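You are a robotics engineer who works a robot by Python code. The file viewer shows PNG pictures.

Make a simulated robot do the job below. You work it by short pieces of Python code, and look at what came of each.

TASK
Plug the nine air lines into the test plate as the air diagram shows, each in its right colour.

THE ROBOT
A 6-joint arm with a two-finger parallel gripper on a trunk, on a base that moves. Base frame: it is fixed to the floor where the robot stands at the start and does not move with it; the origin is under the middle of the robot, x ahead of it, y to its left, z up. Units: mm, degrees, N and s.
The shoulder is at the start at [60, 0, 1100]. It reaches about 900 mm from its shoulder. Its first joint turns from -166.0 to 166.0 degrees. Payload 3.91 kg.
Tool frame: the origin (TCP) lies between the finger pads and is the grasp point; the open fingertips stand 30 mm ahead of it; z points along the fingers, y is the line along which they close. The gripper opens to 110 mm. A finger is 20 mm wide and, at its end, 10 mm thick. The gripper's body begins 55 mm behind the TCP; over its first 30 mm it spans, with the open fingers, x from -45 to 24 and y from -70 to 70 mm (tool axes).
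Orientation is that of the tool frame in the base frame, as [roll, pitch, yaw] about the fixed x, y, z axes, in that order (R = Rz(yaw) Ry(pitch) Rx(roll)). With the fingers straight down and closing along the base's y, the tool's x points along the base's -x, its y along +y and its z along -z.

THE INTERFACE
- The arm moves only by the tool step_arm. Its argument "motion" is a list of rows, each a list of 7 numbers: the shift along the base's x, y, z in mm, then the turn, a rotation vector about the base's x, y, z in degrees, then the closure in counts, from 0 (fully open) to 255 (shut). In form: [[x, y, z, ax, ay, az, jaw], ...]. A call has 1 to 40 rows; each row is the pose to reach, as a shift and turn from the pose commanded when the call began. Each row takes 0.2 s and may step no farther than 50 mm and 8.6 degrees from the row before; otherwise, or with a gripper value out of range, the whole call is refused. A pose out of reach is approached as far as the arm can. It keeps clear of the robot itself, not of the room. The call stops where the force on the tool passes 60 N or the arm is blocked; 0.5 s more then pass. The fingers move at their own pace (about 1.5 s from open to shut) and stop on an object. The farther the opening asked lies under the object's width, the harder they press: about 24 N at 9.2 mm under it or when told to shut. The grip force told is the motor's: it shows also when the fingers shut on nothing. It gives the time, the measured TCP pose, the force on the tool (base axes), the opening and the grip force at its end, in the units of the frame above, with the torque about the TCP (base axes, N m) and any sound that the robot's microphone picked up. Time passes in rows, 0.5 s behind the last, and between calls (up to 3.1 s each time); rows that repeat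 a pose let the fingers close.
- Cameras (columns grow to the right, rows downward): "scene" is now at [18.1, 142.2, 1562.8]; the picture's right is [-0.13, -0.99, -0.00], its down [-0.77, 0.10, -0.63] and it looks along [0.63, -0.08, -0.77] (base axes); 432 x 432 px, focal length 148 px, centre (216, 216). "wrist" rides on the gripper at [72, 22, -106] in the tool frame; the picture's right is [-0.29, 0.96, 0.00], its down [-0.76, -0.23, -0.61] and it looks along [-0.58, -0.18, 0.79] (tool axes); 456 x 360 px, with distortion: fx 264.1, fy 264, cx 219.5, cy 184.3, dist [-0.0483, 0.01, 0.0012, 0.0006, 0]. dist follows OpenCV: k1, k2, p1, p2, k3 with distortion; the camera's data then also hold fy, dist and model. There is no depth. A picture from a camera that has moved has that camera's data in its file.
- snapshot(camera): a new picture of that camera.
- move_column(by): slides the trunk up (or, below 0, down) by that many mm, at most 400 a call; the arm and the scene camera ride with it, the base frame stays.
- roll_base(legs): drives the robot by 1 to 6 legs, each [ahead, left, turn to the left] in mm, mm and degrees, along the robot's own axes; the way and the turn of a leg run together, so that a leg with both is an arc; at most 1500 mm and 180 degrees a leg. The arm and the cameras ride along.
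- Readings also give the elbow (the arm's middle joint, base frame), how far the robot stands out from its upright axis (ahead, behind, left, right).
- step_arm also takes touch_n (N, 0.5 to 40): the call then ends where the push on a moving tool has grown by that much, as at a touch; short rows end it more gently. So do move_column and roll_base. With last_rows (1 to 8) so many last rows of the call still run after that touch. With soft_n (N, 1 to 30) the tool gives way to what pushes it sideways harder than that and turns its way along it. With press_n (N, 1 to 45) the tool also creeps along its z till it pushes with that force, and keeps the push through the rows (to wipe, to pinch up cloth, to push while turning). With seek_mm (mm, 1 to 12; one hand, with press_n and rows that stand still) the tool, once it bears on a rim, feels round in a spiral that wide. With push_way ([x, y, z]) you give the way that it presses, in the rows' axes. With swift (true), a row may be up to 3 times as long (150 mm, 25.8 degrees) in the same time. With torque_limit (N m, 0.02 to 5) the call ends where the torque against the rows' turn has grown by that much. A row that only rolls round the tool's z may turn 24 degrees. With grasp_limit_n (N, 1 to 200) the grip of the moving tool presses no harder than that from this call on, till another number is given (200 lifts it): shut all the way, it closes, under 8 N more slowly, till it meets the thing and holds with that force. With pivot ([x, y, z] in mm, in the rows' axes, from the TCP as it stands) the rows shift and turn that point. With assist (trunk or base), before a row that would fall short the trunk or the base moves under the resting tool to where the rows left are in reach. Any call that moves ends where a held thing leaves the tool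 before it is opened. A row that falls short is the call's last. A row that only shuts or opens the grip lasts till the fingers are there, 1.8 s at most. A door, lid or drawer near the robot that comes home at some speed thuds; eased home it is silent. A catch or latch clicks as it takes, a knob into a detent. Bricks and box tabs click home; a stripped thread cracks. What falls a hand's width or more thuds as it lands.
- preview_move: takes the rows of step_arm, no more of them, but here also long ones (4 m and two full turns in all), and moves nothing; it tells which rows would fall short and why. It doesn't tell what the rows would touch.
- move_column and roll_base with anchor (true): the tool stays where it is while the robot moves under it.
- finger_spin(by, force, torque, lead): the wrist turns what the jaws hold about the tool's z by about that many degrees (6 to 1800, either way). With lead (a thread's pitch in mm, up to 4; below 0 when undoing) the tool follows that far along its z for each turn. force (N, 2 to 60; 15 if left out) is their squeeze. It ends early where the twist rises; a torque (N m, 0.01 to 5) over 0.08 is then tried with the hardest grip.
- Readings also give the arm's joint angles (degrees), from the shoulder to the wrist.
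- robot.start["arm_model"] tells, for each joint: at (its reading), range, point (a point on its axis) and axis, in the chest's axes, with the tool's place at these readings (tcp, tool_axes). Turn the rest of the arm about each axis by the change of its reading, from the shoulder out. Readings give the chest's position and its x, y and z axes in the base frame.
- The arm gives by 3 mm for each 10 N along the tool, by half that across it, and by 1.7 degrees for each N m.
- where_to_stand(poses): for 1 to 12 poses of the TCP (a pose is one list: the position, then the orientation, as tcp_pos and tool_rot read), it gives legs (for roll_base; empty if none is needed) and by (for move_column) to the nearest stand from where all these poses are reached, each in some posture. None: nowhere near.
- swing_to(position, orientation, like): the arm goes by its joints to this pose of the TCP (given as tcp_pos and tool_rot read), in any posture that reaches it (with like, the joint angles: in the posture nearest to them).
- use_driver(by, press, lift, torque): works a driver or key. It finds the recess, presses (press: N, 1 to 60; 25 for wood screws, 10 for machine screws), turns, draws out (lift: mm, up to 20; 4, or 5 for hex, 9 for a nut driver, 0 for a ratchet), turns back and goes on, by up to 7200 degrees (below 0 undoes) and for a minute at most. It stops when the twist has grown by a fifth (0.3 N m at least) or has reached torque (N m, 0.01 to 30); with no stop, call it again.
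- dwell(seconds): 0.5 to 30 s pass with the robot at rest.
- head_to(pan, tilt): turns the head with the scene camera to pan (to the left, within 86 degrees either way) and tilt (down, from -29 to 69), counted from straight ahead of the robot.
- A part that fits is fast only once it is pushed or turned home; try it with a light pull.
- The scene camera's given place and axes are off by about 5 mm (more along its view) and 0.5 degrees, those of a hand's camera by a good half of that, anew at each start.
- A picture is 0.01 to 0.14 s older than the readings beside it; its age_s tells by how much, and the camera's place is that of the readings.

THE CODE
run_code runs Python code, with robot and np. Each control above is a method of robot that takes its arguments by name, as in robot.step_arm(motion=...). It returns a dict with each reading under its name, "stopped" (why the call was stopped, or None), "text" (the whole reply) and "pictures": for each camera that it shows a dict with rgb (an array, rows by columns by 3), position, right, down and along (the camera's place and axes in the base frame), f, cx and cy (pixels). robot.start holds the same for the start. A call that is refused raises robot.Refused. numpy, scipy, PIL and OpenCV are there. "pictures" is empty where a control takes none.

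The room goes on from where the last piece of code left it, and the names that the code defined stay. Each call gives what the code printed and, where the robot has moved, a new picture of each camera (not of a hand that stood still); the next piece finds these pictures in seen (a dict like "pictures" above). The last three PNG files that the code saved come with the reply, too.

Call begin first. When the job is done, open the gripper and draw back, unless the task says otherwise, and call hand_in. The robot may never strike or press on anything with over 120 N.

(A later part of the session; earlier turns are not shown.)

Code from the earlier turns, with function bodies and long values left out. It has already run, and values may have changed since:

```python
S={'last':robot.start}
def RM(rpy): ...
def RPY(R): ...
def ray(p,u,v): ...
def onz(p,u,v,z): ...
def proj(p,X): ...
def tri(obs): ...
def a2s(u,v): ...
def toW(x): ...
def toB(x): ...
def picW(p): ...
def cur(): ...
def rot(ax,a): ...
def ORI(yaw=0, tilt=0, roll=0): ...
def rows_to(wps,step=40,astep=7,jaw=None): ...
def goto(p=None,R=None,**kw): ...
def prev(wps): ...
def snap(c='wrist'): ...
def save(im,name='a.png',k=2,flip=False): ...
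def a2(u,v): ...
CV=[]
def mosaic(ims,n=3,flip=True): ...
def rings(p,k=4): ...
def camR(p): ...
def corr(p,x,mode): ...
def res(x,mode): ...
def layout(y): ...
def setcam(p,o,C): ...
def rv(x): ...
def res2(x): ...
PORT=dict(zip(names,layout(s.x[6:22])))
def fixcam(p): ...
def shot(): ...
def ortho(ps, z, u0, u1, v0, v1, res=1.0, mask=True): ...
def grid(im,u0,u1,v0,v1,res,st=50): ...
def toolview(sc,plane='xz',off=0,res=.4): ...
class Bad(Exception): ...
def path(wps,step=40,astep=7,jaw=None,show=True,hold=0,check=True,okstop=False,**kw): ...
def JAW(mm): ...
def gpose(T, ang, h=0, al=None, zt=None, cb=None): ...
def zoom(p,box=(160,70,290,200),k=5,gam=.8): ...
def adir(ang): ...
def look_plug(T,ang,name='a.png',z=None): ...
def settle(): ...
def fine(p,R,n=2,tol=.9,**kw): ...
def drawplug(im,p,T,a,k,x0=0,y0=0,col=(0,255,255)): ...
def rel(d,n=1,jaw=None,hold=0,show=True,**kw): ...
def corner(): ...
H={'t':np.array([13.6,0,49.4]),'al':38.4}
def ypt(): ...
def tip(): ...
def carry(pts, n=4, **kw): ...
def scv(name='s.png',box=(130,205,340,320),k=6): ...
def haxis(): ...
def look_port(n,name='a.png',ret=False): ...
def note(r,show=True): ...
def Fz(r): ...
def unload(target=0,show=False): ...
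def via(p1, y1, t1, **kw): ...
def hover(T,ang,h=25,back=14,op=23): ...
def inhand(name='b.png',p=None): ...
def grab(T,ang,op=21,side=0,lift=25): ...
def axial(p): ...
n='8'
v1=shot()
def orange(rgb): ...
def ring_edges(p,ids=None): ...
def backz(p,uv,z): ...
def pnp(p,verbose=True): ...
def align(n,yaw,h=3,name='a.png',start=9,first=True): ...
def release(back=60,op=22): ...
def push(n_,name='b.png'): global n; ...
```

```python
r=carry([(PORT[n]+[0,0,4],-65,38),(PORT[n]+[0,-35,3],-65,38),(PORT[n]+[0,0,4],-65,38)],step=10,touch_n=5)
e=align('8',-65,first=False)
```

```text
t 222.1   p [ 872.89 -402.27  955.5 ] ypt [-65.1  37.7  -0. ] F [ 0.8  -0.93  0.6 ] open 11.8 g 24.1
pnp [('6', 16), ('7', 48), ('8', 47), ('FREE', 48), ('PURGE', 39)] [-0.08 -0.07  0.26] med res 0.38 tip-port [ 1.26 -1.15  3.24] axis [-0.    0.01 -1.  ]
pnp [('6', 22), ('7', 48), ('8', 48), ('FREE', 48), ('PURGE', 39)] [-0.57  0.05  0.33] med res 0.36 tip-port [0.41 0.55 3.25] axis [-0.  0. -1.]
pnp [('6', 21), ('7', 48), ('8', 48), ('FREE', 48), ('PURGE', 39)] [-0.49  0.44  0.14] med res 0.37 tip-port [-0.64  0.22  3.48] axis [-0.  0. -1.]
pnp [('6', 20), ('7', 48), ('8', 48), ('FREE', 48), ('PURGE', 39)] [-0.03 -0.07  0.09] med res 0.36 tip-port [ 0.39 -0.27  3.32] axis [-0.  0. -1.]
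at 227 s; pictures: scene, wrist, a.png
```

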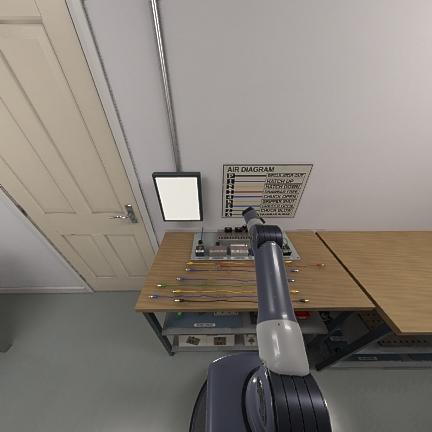

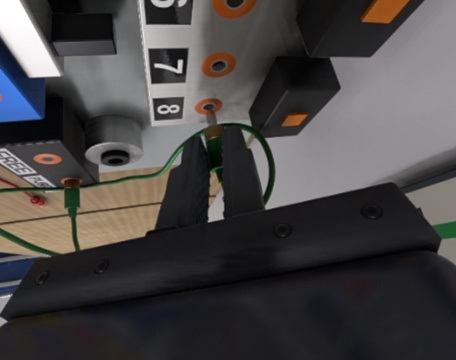

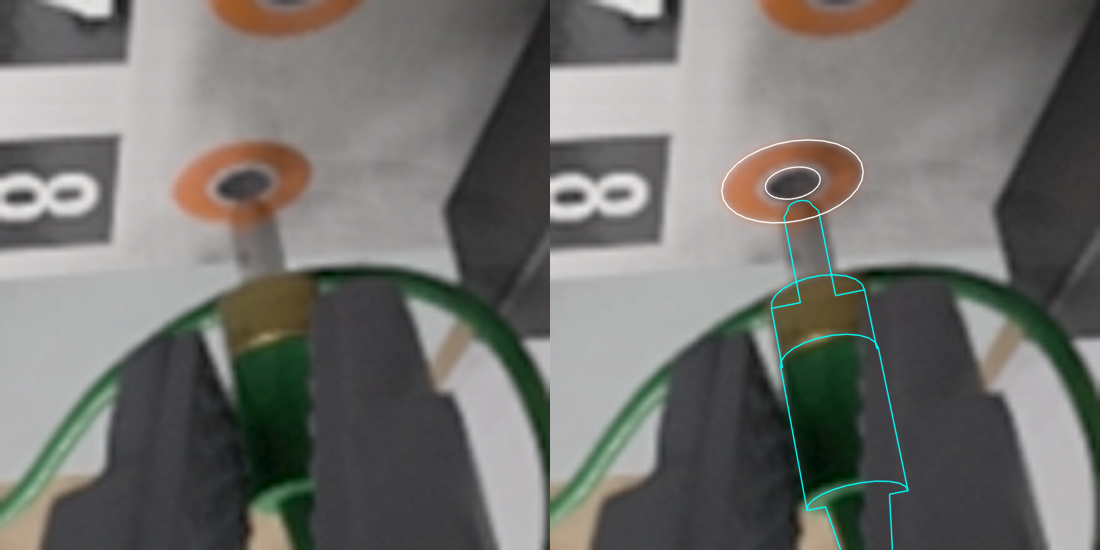

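```python
def push(n_,name='b.png'):
    global n; n=n_
    z0=tip()[2]; e0=look_port(n,None); dep=lambda: -(e0[2]+tip()[2]-z0)
    snapd=False; log=[]; lat=np.zeros(2)
    for i in range(28):
        r=rel([*lat,-1.7],2,touch_n=12,hold=2,show=False); snapd|='snap' in r['text']
        F=toW(r.get('mean force',r['contact_force'])); log.append('%.1f:%.0f(%.0f,%.0f)'%(dep(),F[2],F[0],F[1]))
        m=np.linalg.norm(F[:2]); lat=F[:2]/m*min(1.,.25*(m-.8)) if m>1.2 else np.zeros(2)
        if 'heard' in r['text'] and 'snap' not in r['text']: print(r['text'])
        if F[2]>21 or (snapd and F[2]>13) or m>12 or (dep()<3 and F[2]>7): break
    print(' '.join(log),'SNAP' if snapd else ''); e=look_port(n,name)
    if not snapd or e[2]>-11.3: raise Bad('no snap or not deep')
    unload(-3.5); print('pull',Fz(S['last']),'depth',round(dep(),1))
    if dep()<11: raise Bad('came out')
    rel([0,0,-1.5],1,hold=1,show=False)
push('8')
release()
r=via([720,-380,1100],0,10)
r=via([700,-440,1080],10,10,jaw=0)
v1=shot(); save(v1['rgb'][:250],'a.png',2.2,True)
```

```text
pnp [('6', 20), ('7', 48), ('8', 48), ('FREE', 48), ('PURGE', 39)] [-0.02 -0.07  0.09] med res 0.37 tip-port [ 0.39 -0.26  3.32] axis [-0.  0. -1.]
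   >> heard: snap
-2.8:-0(0,-0) -1.5:-0(-0,0) 0.6:0(-0,-0) 1.6:1(-0,-1) 3.9:3(-0,-1) 4.1:4(-2,-1) 6.5:3(-1,1) 6.2:5(-2,-0) 7.9:7(0,0) 8.3:9(0,0) 7.8:11(0,-0) 9.0:13(-0,0) 8.8:15(-1,0) 8.9:16(-3,0) 10.9:18(-2,-0) 12.3:17(-1,0) SNAP
pnp [('6', 42), ('7', 48), ('8', 39), ('FREE', 34), ('PURGE', 39)] [-1.58 -0.07  0.39] med res 0.33 tip-port [  0.11  -0.08 -13.09] axis [ 0.01 -0.01 -1.  ]
pull -5.5 depth 12.2
t 251.4   p [ 855.58 -368.96  987.4 ] ypt [-65.1  37.8   0.3] F [0.1  0.39 0.1 ] open 21.6 g 0.0
t 254.2   p [ 718.7  -381.64 1100.4 ] ypt [-0.1 10.3 -0.4] F [ 0.29 -0.07  0.4 ] open 21.6 g 0.0
t 255.2   p [ 699.65 -438.19 1079.  ] ypt [10.4  9.7  0.4] F [-0.8   0.51 -0.8 ] open 91.1 g 1.5
at 255 s; pictures: scene, wrist, b.png, a.png
```

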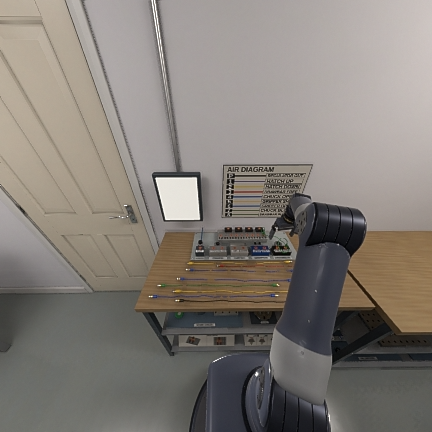

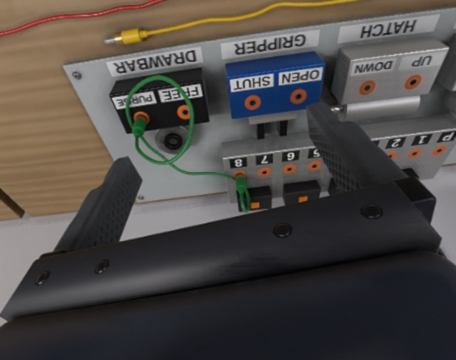

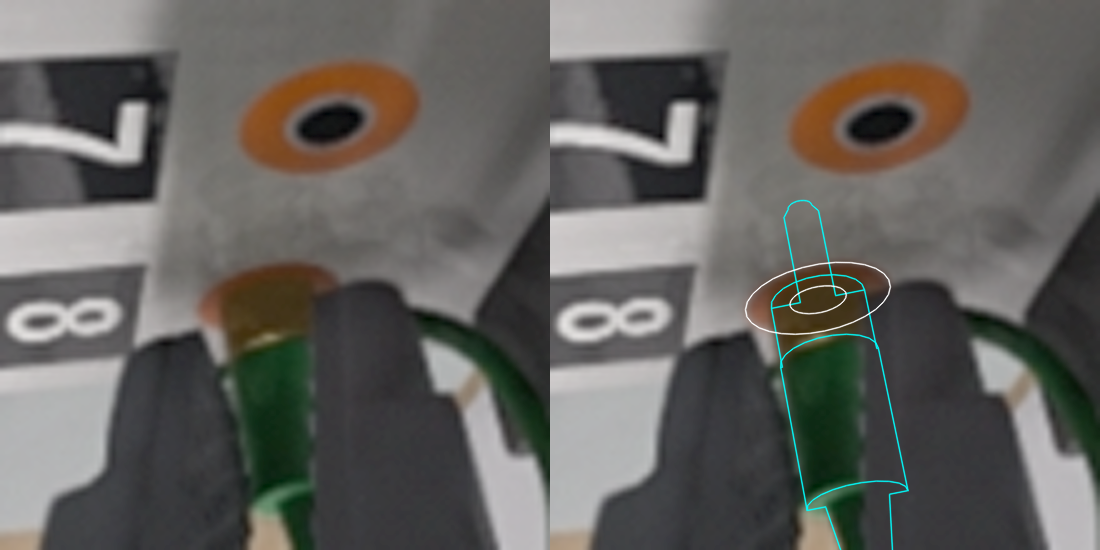

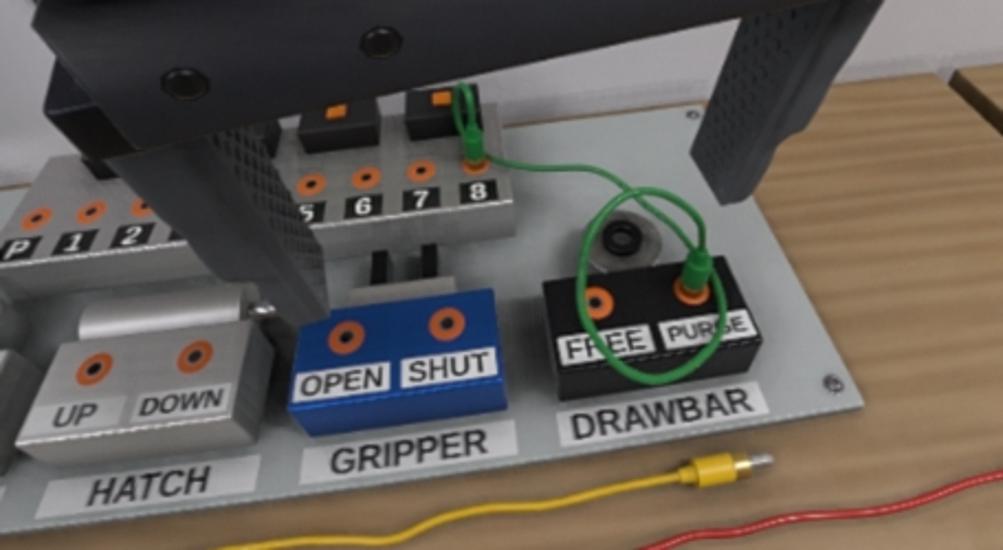

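```python
CF=[pnp(fixcam(p),False) for p in CV]
b=(840,960,-450,-100)
ims=[grid(ortho([CF[i] for i in (7,8,9)],z,*b,.4),*b,.4,20) for z in (904.5,922)]
save(np.vstack(ims),'b.png',1)
via([520,-470,1050],60,-30,jaw=JAW(23))
T,ang=(472,-535),-90
hover(T,ang,20)
p=look_plug(T,ang,z=867.5)
```

```text
t 257.8   p [ 518.91 -469.52 1051.2 ] ypt [ 59.8 -30.1  -0.4] F [-0.87  0.63  0.3 ] open 23.5 g 0.0
t 261.5   p [ 472.88 -473.16  907.6 ] ypt [ 89.5 -51.9  -0.8] F [-0.75  0.29  0.9 ] open 23.5 g 0.0
at 261 s; pictures: scene, wrist, b.png, a.png
```

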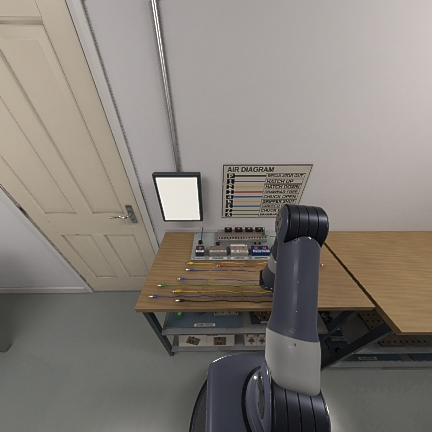

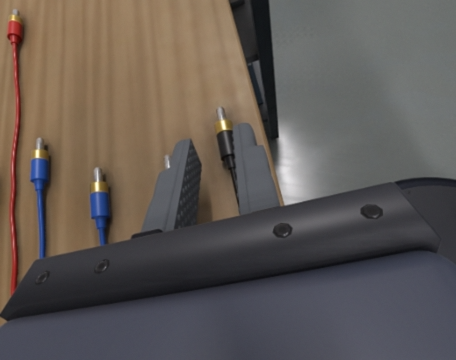

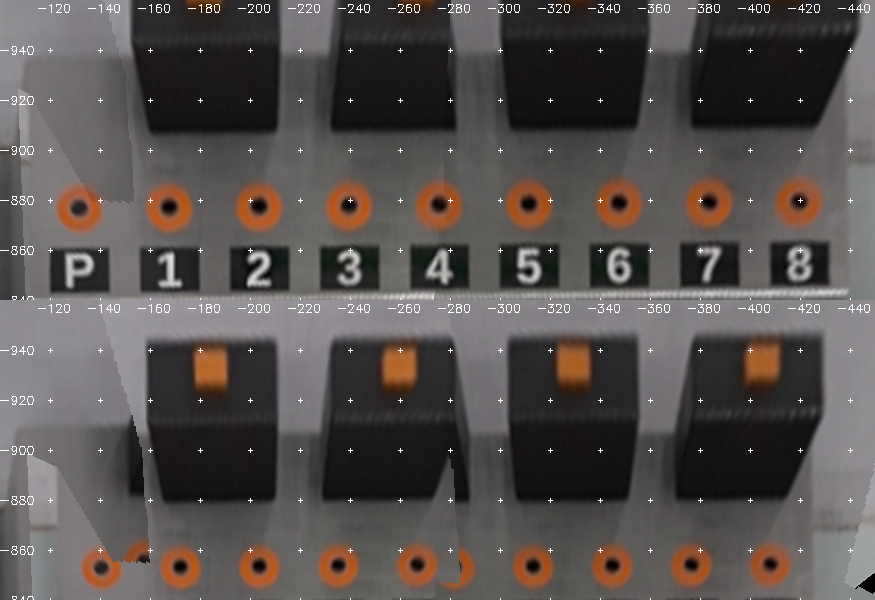

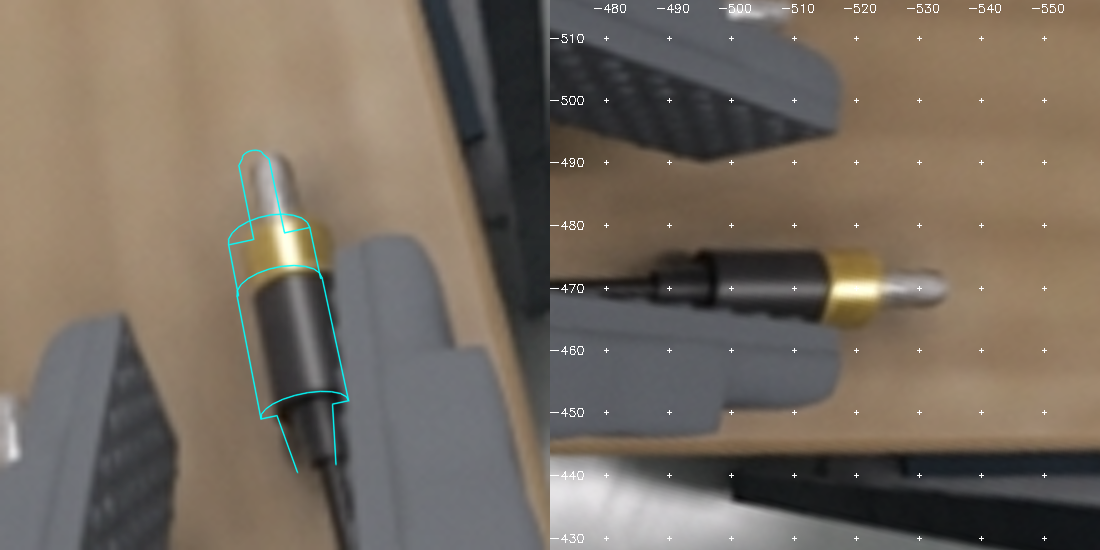

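```python
def take(T,ang,op=21,side=0):
    g=grab(T,ang,op,side); axial(g); H['al']=float(H['al']); print(H); inhand('b.png',g); return g
g=take((470,-534.5),-90,22)
r=carry([([480,-500,960],90,-40),([620,-380,1030],75,0),([780,-250,1020],60,38),(PORT['P']+[0,0,50],55,38)])
sc=scv()
e=align('P',55)
```

```text
t 263.6   p [ 470.69 -485.81  900.1 ] ypt [ 89.6 -51.9  -0.4] F [-0.6   0.88  0.8 ] open 21.4 g 0.0
touch True corner [ 471.87 -503.16  859.65]
t 268.1   p [ 472.05 -485.75  887.8 ] ypt [ 89.8 -52.   -0.3] F [-0.12  0.34  0.2 ] open 11.7 g 23.9
H {'t': array([14.39,  0.2 , 50.13]), 'al': np.float64(38.04386583913903)}
t 269.6   p [ 469.96 -486.25  911.1 ] ypt [ 89.7 -52.   -0.4] F [ 1.11 -0.49  0.  ] open 11.7 g 23.9
collar edge at 20.7
{'t': array([14.58,  0.2 , 50.36]), 'al': 38.04386583913903}
t 276.4   p [ 866.6  -150.41 1005.2 ] ypt [54.6 38.1  0.5] F [-0.32 -0.02 -1.  ] open 11.7 g 24.1
pnp [('P', 48), ('1', 48), ('2', 48), ('OUT', 23)] [-0.43 -0.99  0.96] med res 0.25 tip-port [-0.85  2.33  8.48] axis [ 0.01  0.   -1.  ]
pnp [('P', 48), ('1', 48), ('2', 48), ('COPEN', 23)] [-0.52  0.31 -0.91] med res 0.23 tip-port [ 0.3  -0.08  2.79] axis [ 0.  0. -1.]
at 280 s; pictures: scene, wrist, b.png, s.png, a.png
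```

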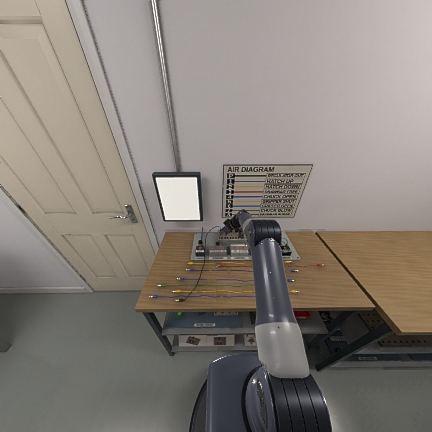

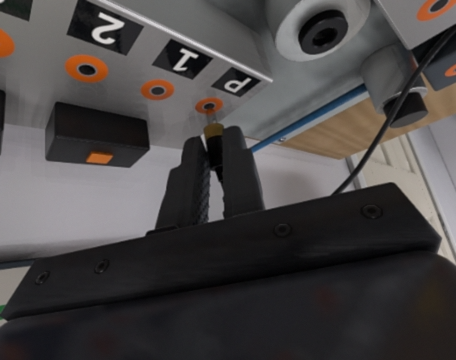

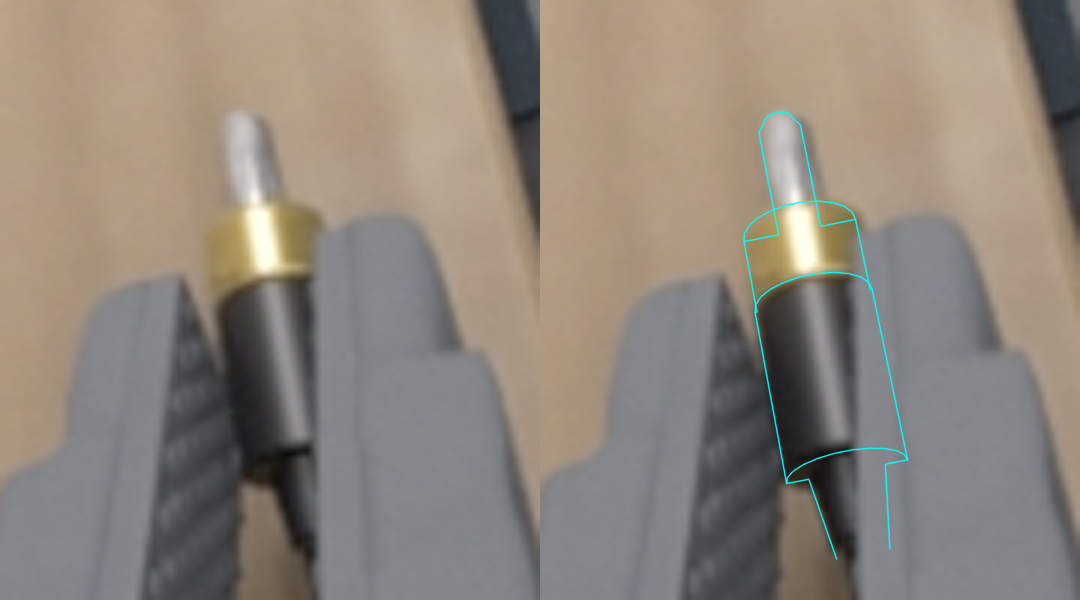

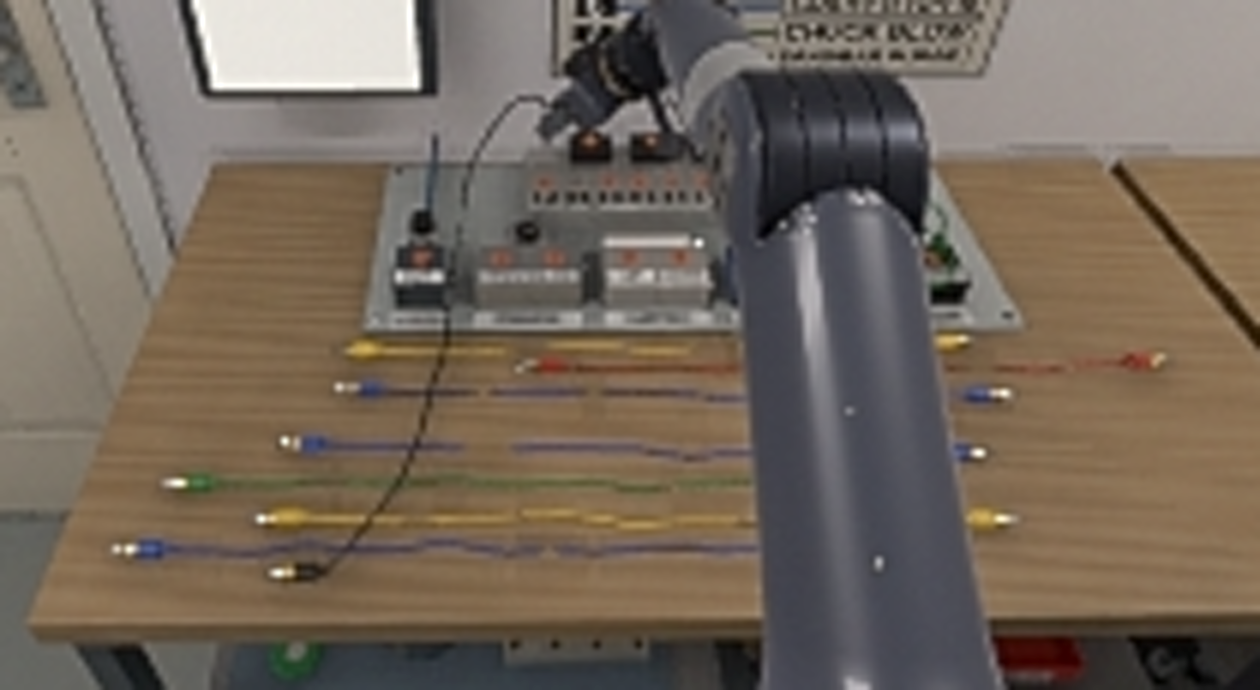

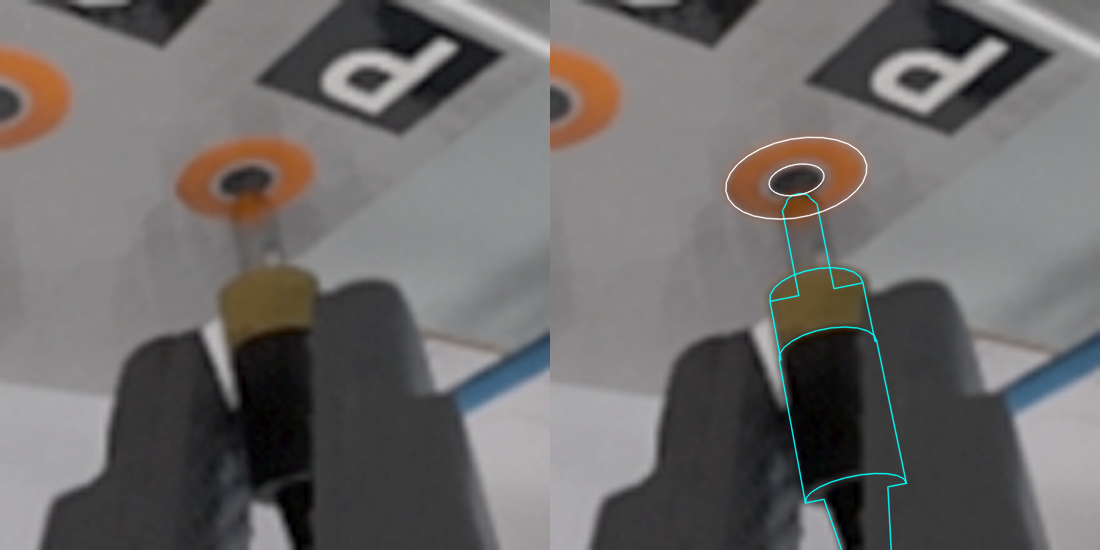

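```python
push('P',None)
release()
r=via([700,-200,1120],0,0,show=False)
r=via([500,-30,1050],-80,-40,show=False)
T,ang=(471,90),90
hover(T,ang,25)
p=look_plug(T,ang,z=867.5)
```

```text
pnp [('P', 48), ('1', 48), ('2', 48), ('COPEN', 23)] [-0.51  0.3  -0.9 ] med res 0.23 tip-port [ 0.3  -0.08  2.79] axis [ 0.  0. -1.]
   >> heard: snap
-0.1:-1(-0,0) 1.4:-0(0,-0) 2.2:1(-2,0) 3.7:3(-3,-0) 4.8:4(-2,-1) 7.1:3(-1,1) 7.2:5(1,2) 7.6:6(1,-0) 9.1:8(0,-0) 9.5:9(-0,-0) 8.2:11(-0,0) 13.3:10(0,1) 14.7:10(-1,0) 14.6:13(-1,-0) SNAP
pnp [('P', 46), ('1', 48), ('2', 48), ('COPEN', 23)] [-0.7   0.28  0.33] med res 0.22 tip-port [  0.63  -0.14 -13.07] axis [ 0.02  0.   -1.  ]
pull -4.6 depth 14.6
t 301.9   p [ 842.27 -177.85  989.4 ] ypt [54.8 38.  -0.2] F [-0.34  0.7   0.5 ] open 21.8 g 0.0
t 309.9   p [470.6   26.79 911.3 ] ypt [-90.  -52.3  -0. ] F [-0.56 -0.17  0.  ] open 23.8 g 0.0
at 310 s; pictures: scene, wrist, a.png
```

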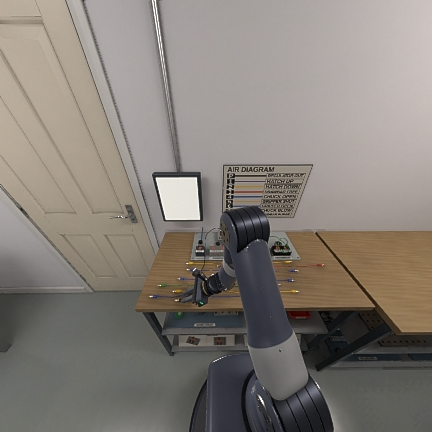

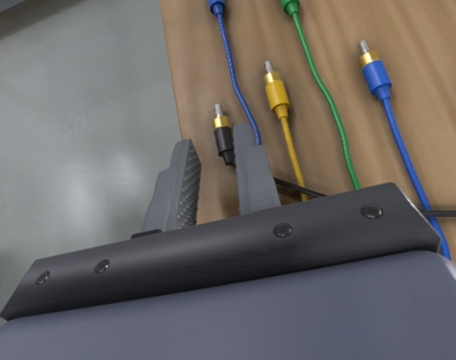

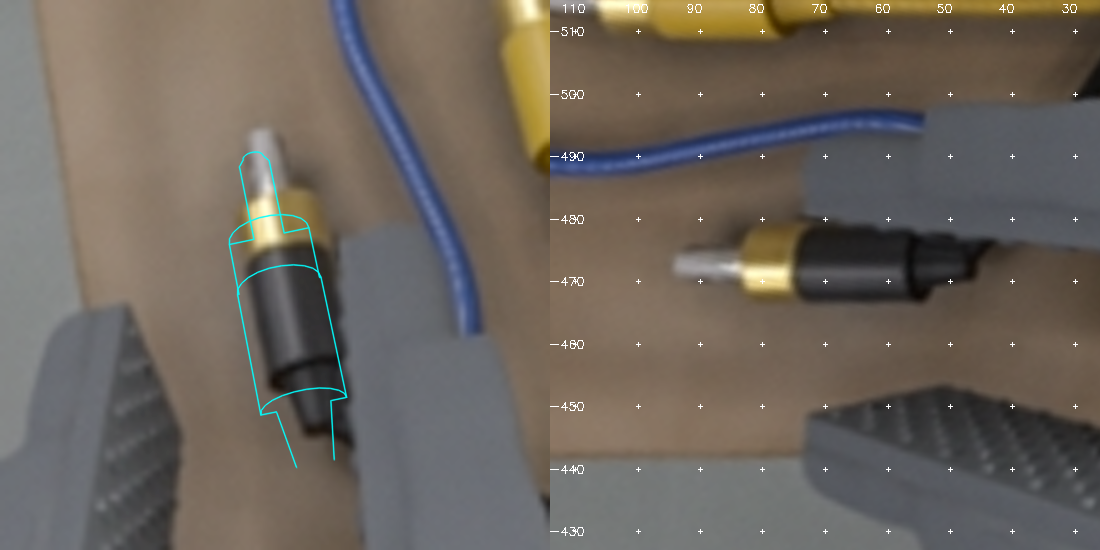

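```python
g=take((472.7,94),91,19,.8)
r=carry([([490,90,950],-85,-40),([600,130,1020],-60,10),([700,90,1000],-40,38)])
sc=scv(); v1=shot()
r=carry([(PORT['OUT']+[0,0,40],-30,38)])
e=align('OUT',-30)
```

```text
t 312.6   p [473.02  46.82 898.8 ] ypt [-89.2 -52.1  -0.2] F [0.78 0.63 0.4 ] open 18.8 g 0.0
touch True corner [472.95  62.21 860.28]
t 317.2   p [473.1   44.32 886.7 ] ypt [-89.2 -52.   -0.2] F [ 0.63  0.05 -0.4 ] open 11.8 g 24.5
H {'t': array([15.28,  0.2 , 51.29]), 'al': np.float64(38.01763032788077)}
t 318.7   p [472.52  44.05 911.4 ] ypt [-89.1 -52.   -0.2] F [-0.68  0.17  0.1 ] open 11.8 g 23.7
collar edge at 21.7
{'t': array([14.85,  0.2 , 50.74]), 'al': 38.01763032788077}
t 322.8   p [ 686.57  104.04 1048.9 ] ypt [-39.7  37.9  -0.2] F [ 0.66  0.14 -0.6 ] open 11.8 g 24.5
t 324.4   p [743.05   7.81 993.8 ] ypt [-30.2  38.3   0. ] F [ 0.15  0.17 -0.7 ] open 11.8 g 24.4
pnp [('OUT', 48), ('COPEN', 48), ('BLOW', 48)] [-0.53  0.32 -0.47] med res 0.34 tip-port [ 0.37 -0.32  9.1 ] axis [ 0. -0. -1.]
pnp [('OUT', 48), ('COPEN', 48), ('BLOW', 48)] [-0.07 -0.7   0.12] med res 0.38 tip-port [-0.62 -0.65  2.46] axis [ 0. -0. -1.]
pnp [('OUT', 48), ('COPEN', 48), ('BLOW', 48)] [-0.33 -0.2  -0.25] med res 0.37 tip-port [ 0.13 -0.51  2.68] axis [ 0. -0. -1.]
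pnp [('OUT', 48), ('COPEN', 48), ('BLOW', 48)] [-0.15 -0.39 -0.06] med res 0.36 tip-port [0.25 0.28 3.4 ] axis [ 0. -0. -1.]
at 331 s; pictures: scene, wrist, b.png, s.png, a.png
```

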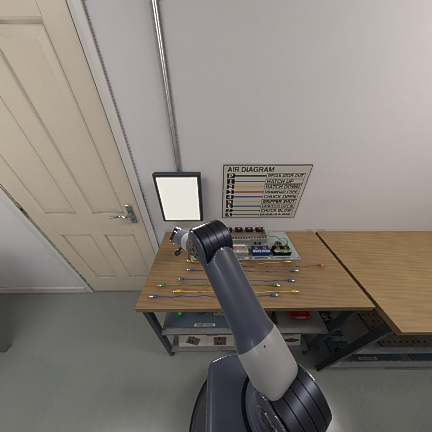

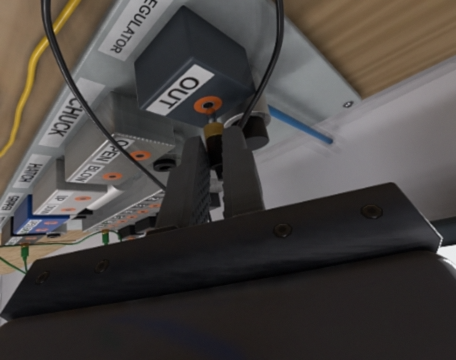

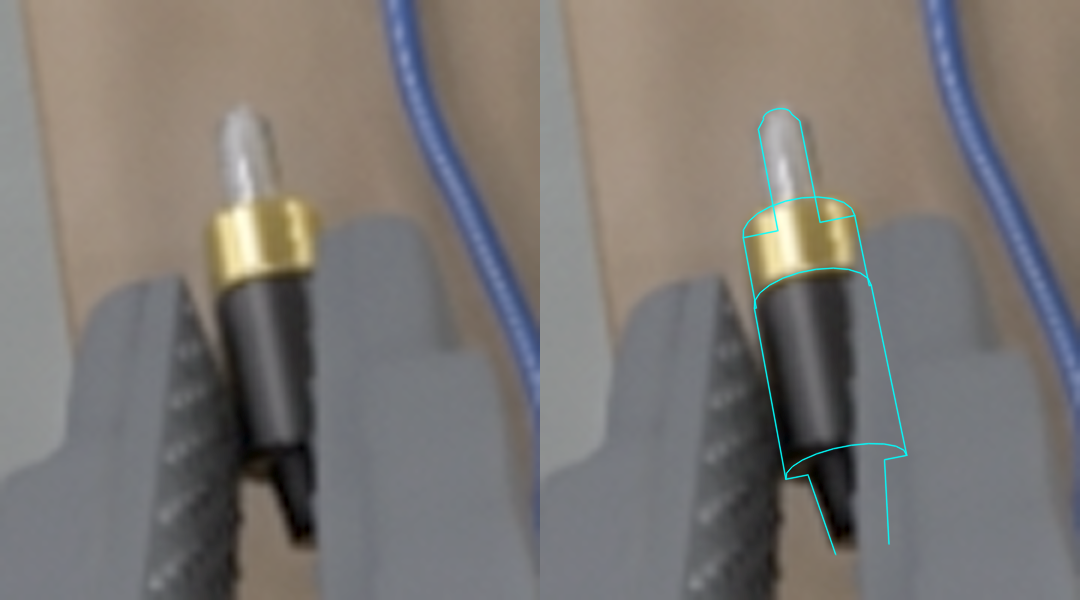

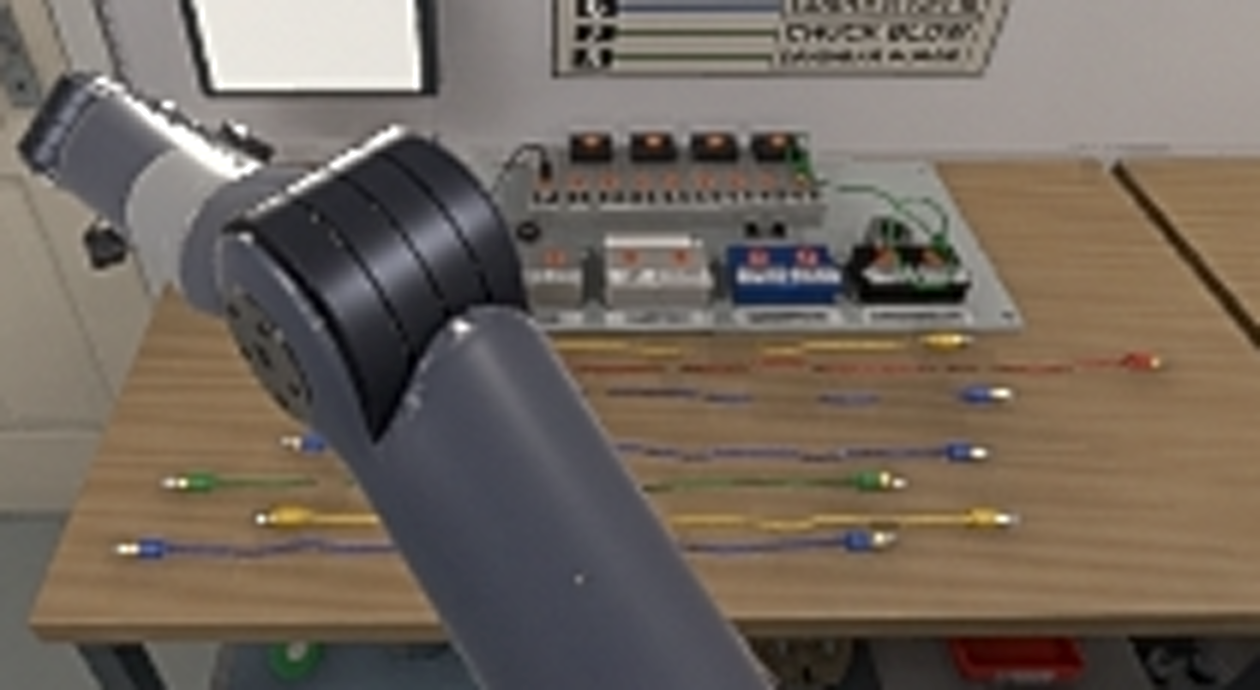

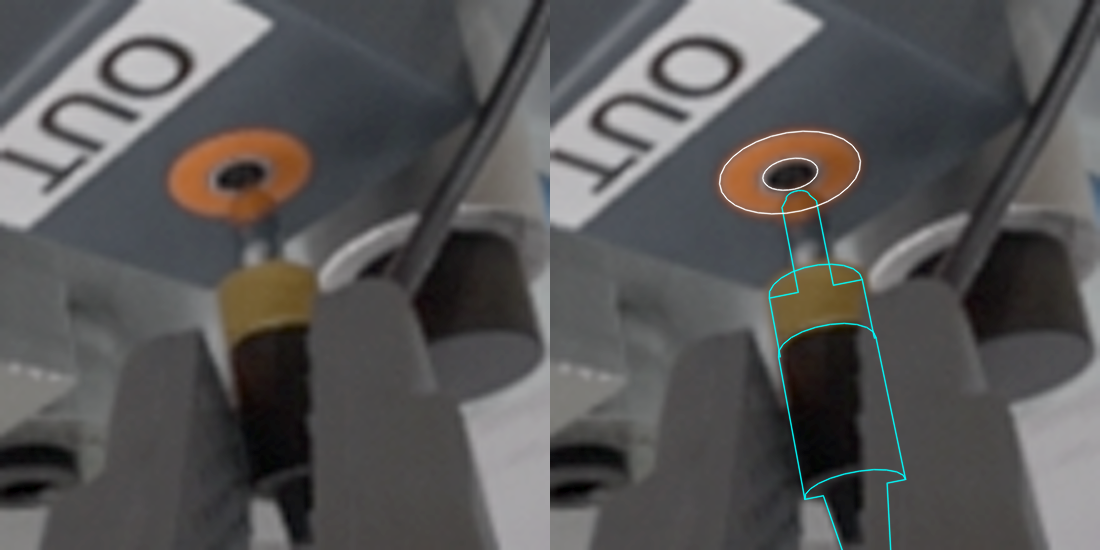

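```python
H['t'][1]=.5
e=align('OUT',-30,first=False,name=None)
push('OUT',None)
release()
def survey(pts,name='a.png',b=(430,960,-760,260),z=866,res=.8,tilt=0,yaw=15,h=1130):
    V=[]
    for pos in pts:
        via([*pos,h],yaw,tilt,jaw=0,show=False); settle(); V.append(shot())
    if name: save(grid(ortho(V,z,*b,res),*b,res),name,1)
    return V
via([640,40,1130],-10,20,show=False)
V=survey([(680,20),(680,-250),(520,-330),(520,30)])
```

```text
pnp [('OUT', 48), ('COPEN', 48), ('BLOW', 48)] [-0.15 -0.38 -0.05] med res 0.37 tip-port [0.39 0.54 3.4 ] axis [ 0. -0. -1.]
pnp [('OUT', 48), ('COPEN', 48), ('BLOW', 44)] [-0.17 -0.48 -0.6 ] med res 0.37 tip-port [-0.71  0.73  3.55] axis [ 0. -0. -1.]
pnp [('OUT', 48), ('COPEN', 48), ('BLOW', 48)] [ 0.19 -0.17 -0.07] med res 0.34 tip-port [ 0.48 -0.58  3.23] axis [ 0. -0. -1.]
pnp [('OUT', 48), ('COPEN', 48), ('BLOW', 43)] [-0.81 -0.21 -0.65] med res 0.34 tip-port [0.5  0.3  3.08] axis [ 0. -0. -1.]
pnp [('OUT', 48), ('COPEN', 48), ('BLOW', 43)] [-0.82 -0.2  -0.64] med res 0.33 tip-port [0.49 0.3  3.08] axis [ 0. -0. -1.]
   >> heard: snap
0.4:-0(0,-0) 1.5:-0(-0,0) 4.5:1(0,-1) 4.9:3(1,-1) 5.8:5(-2,-1) 7.9:4(-0,-1) 8.1:6(-2,-1) 8.5:7(-1,-2) 9.2:9(-1,-0) 10.0:12(1,-1) 10.1:12(1,-1) 13.4:10(-1,-0) 13.8:12(-1,-0) 13.8:15(-0,-1) SNAP
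pnp [('OUT', 46), ('COPEN', 48), ('BLOW', 40)] [0.38 0.06 0.27] med res 0.34 tip-port [  0.27  -0.06 -12.64] axis [ 0.01 -0.   -1.  ]
pull -2.6 depth 13.7
t 357.6   p [711.05  26.39 988.  ] ypt [-29.7  38.1  -0.2] F [ 1.14 -0.39  0.2 ] open 21.7 g 0.1
at 370 s; pictures: scene, wrist, a.png
```

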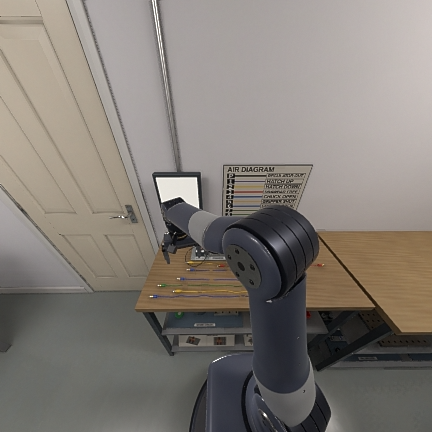

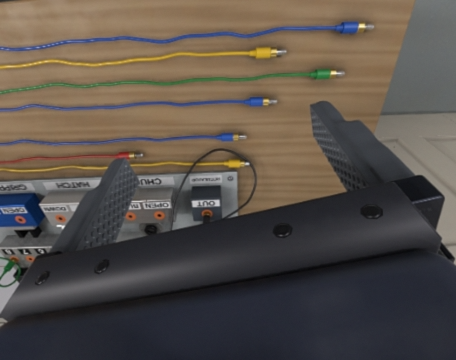

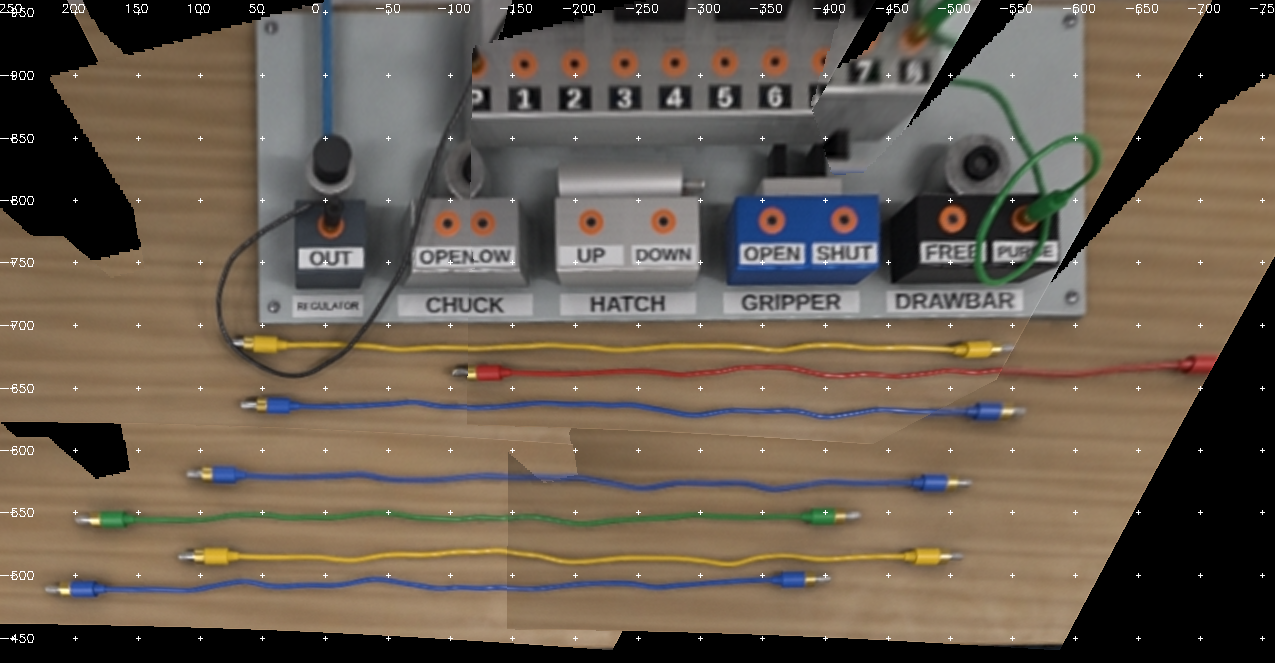

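```python
via([540,-300,1100],60,-20,show=False,jaw=JAW(23))
T,ang=(574,-515),-90
hover(T,ang,20)
p=look_plug(T,ang,z=867.5)
```

```text
t 376.2   p [ 574.01 -453.33  908.2 ] ypt [ 89.6 -52.1  -0.1] F [ 0.31 -0.8   0.2 ] open 22.9 g 0.0
at 376 s; pictures: scene, wrist, a.png
```

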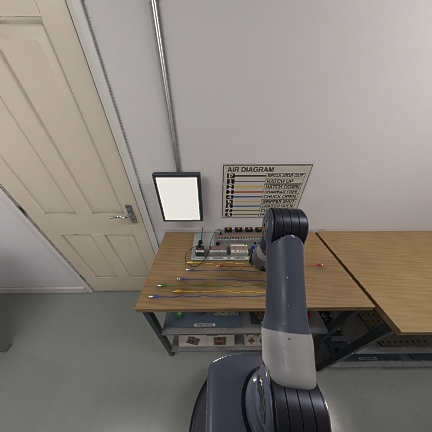

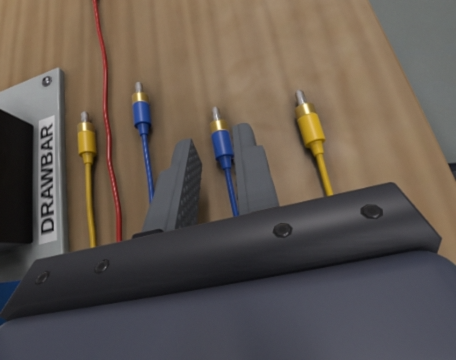

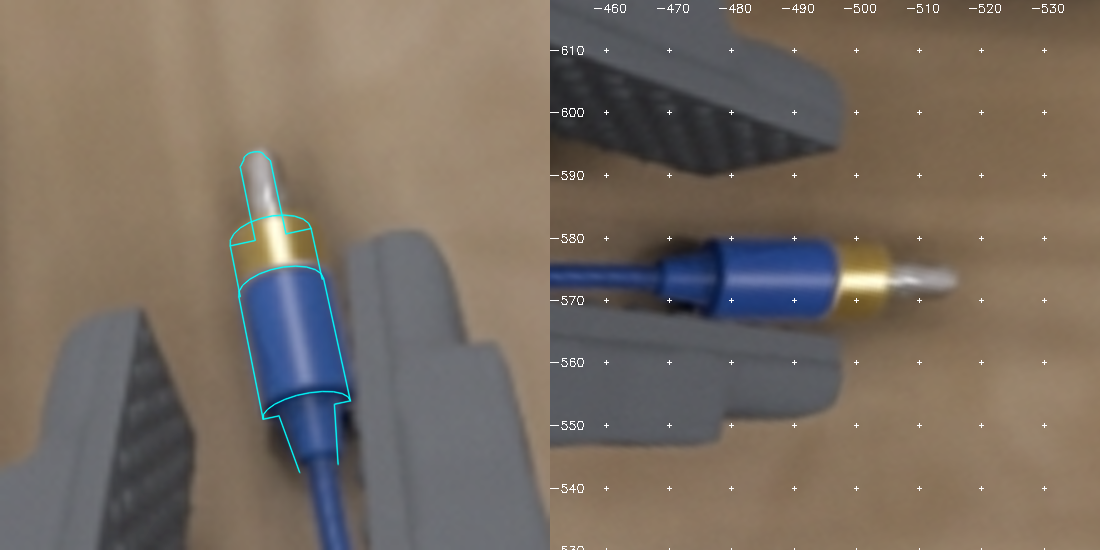

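```python
def take(T,ang,op=21,side=0):
    g=grab(T,ang,op,side); H['t'][1]=.4; axial(g); H['al']=float(H['al']); print(H)
    import os; os.remove('b.png'); return g
def align(n,yaw,h=3,name='a.png',start=9,first=True):
    if first:
        R=ORI(yaw,H['al']); goto(PORT[n]+[0,0,start]-R@H['t'],R,hold=3,step=15,show=False,touch_n=4)
    for i in range(5):
        settle(); e=look_port(n,name)
        if np.hypot(*e[:2])<.65 and abs(e[2]-h)<1.5: break
        k=1 if i==0 else .7
        if i<4: rel([-k*e[0],-k*e[1],k*(h-e[2])],3,hold=2,show=False)
    return e
g=take((573.2,-516),-90.5,22)
r=carry([([580,-480,960],90,-40),([680,-380,1040],75,0),([800,-270,1030],60,38),(PORT['1']+[0,0,50],50,38)])
e=align('1',50)
```

```text
t 377.7   p [ 574.74 -469.1   898.2 ] ypt [ 89.6 -51.7   0. ] F [-0.54 -0.48 -0.6 ] open 22.9 g 0.1
touch True corner [ 572.41 -487.47  860.19]
t 381.9   p [ 573.94 -468.99  887.3 ] ypt [ 89.7 -51.8   0. ] F [ 0.83  1.23 -0.1 ] open 11.7 g 24.4
H {'t': array([13.39,  0.2 , 48.74]), 'al': np.float64(38.19455459743757)}
t 383.4   p [ 573.77 -468.85  912.4 ] ypt [ 89.7 -51.8   0.1] F [-0.09  0.85 -0.5 ] open 12.1 g 23.8
collar edge at 21.3
{'t': array([13.21,  0.4 , 48.5 ]), 'al': 38.19455459743757}
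t 389.4   p [ 865.34 -181.25  999.8 ] ypt [50.1 37.7  0.2] F [-0.15 -0.58  0.  ] open 12.1 g 24.0
pnp [('P', 44), ('1', 48), ('2', 48), ('3', 48), ('4', 16)] [-0.35 -0.31 -0.01] med res 0.25 tip-port [ 1.09 -2.17 10.34] axis [ 0.  0. -1.]
pnp [('P', 44), ('1', 48), ('2', 48), ('3', 48)] [-0.06 -0.51 -0.06] med res 0.22 tip-port [-1.35  0.56  2.51] axis [ 0.  0. -1.]
pnp [('P', 44), ('1', 48), ('2', 48), ('3', 48)] [-0.28 -0.89  0.66] med res 0.2 tip-port [-0.3  -0.21  3.03] axis [ 0.  0. -1.]
at 396 s; pictures: scene, wrist, a.png
```

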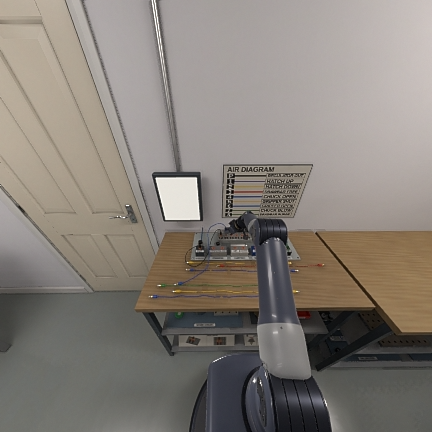

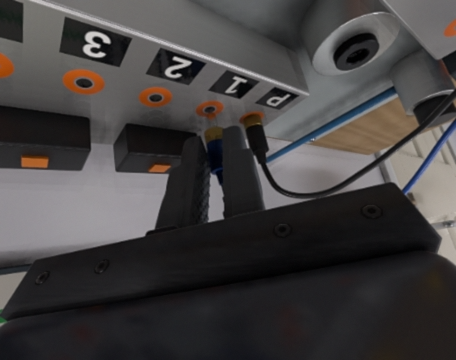

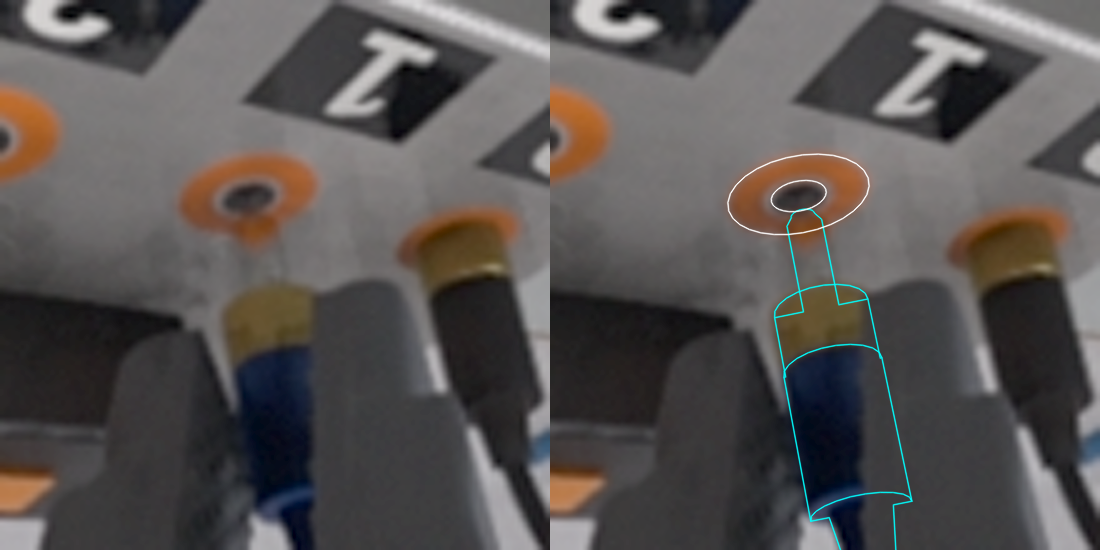

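```python
push('1',None)
release()
r=via([720,-230,1140],0,10,show=False)
r=via([580,-30,1080],-80,-40,show=False)
T,ang=(580,110),91
hover(T,ang,25)
p=look_plug(T,ang,z=867.5)
```

```text
pnp [('P', 44), ('1', 48), ('2', 48), ('3', 48)] [-0.29 -0.89  0.66] med res 0.2 tip-port [-0.31 -0.2   3.03] axis [ 0.  0. -1.]
   >> heard: snap
-2.0:0(-0,-0) -1.7:-0(-0,-0) 0.6:1(-1,-0) 0.9:2(-0,-1) 2.9:4(-1,-1) 5.5:3(-2,-1) 5.5:5(-1,-0) 6.4:7(-1,-1) 6.9:9(-1,-0) 7.0:11(-2,-1) 7.7:13(-1,-1) 10.8:10(-1,0) 11.4:11(-1,-1) 11.5:15(-2,0) SNAP
pnp [('P', 40), ('1', 38), ('2', 48), ('3', 48), ('BLOW', 19)] [-0.53  0.   -0.14] med res 0.24 tip-port [ -0.48  -0.64 -12.77] axis [ 0.01  0.01 -1.  ]
pull -4.1 depth 11.4
t 417.4   p [ 839.78 -211.89  986.2 ] ypt [49.6 38.1  0.1] F [-0.53  0.75  0.3 ] open 21.6 g 0.0
t 425.4   p [580.89  49.76 913.7 ] ypt [-89.6 -52.2  -0.6] F [ 0.02 -0.32  0.3 ] open 23.6 g 0.0
at 425 s; pictures: scene, wrist, a.png
```

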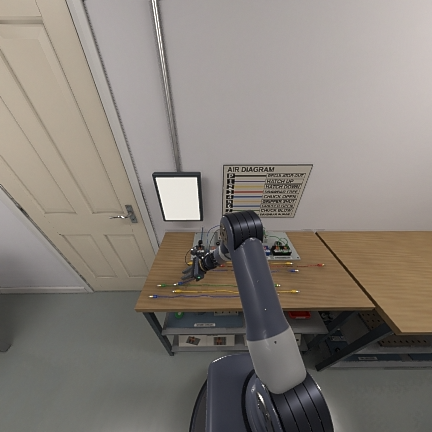

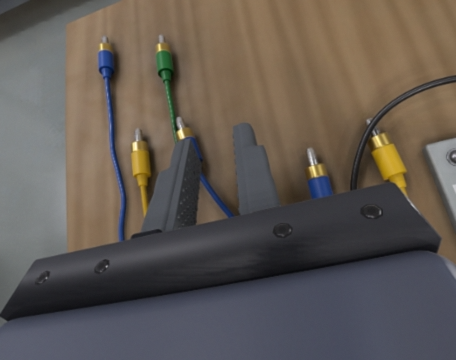

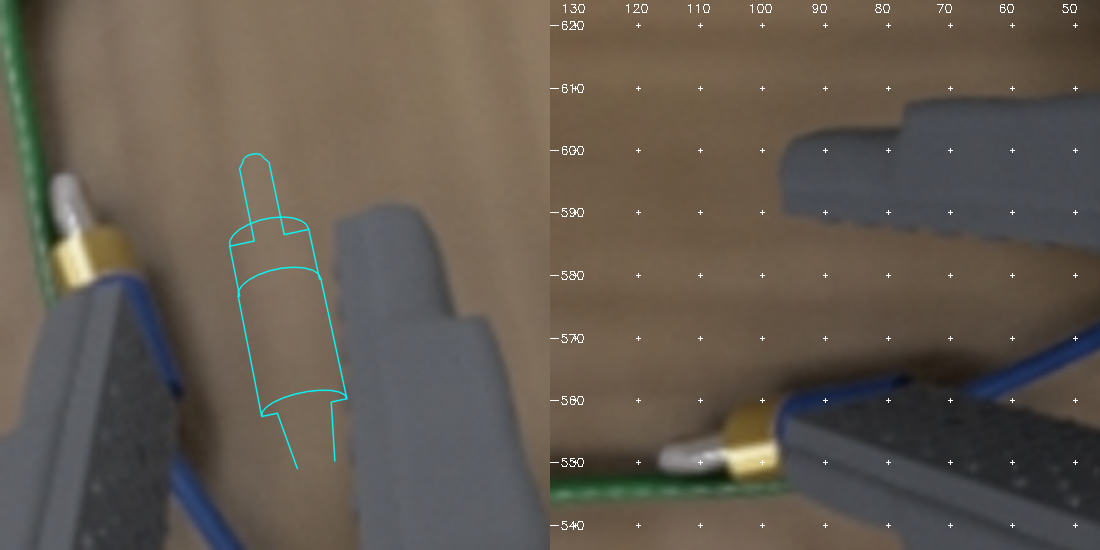

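```python
T,ang=(550.5,116),100
hover(T,ang,22,back=35,op=30)
p=look_plug(T,ang,z=867.5)
```

```text
t 427.1   p [564.09  35.26 909.4 ] ypt [-79.7 -52.1   0.2] F [ 0.12  0.07 -0.3 ] open 30.7 g 0.0
at 427 s; pictures: scene, wrist, a.png
```

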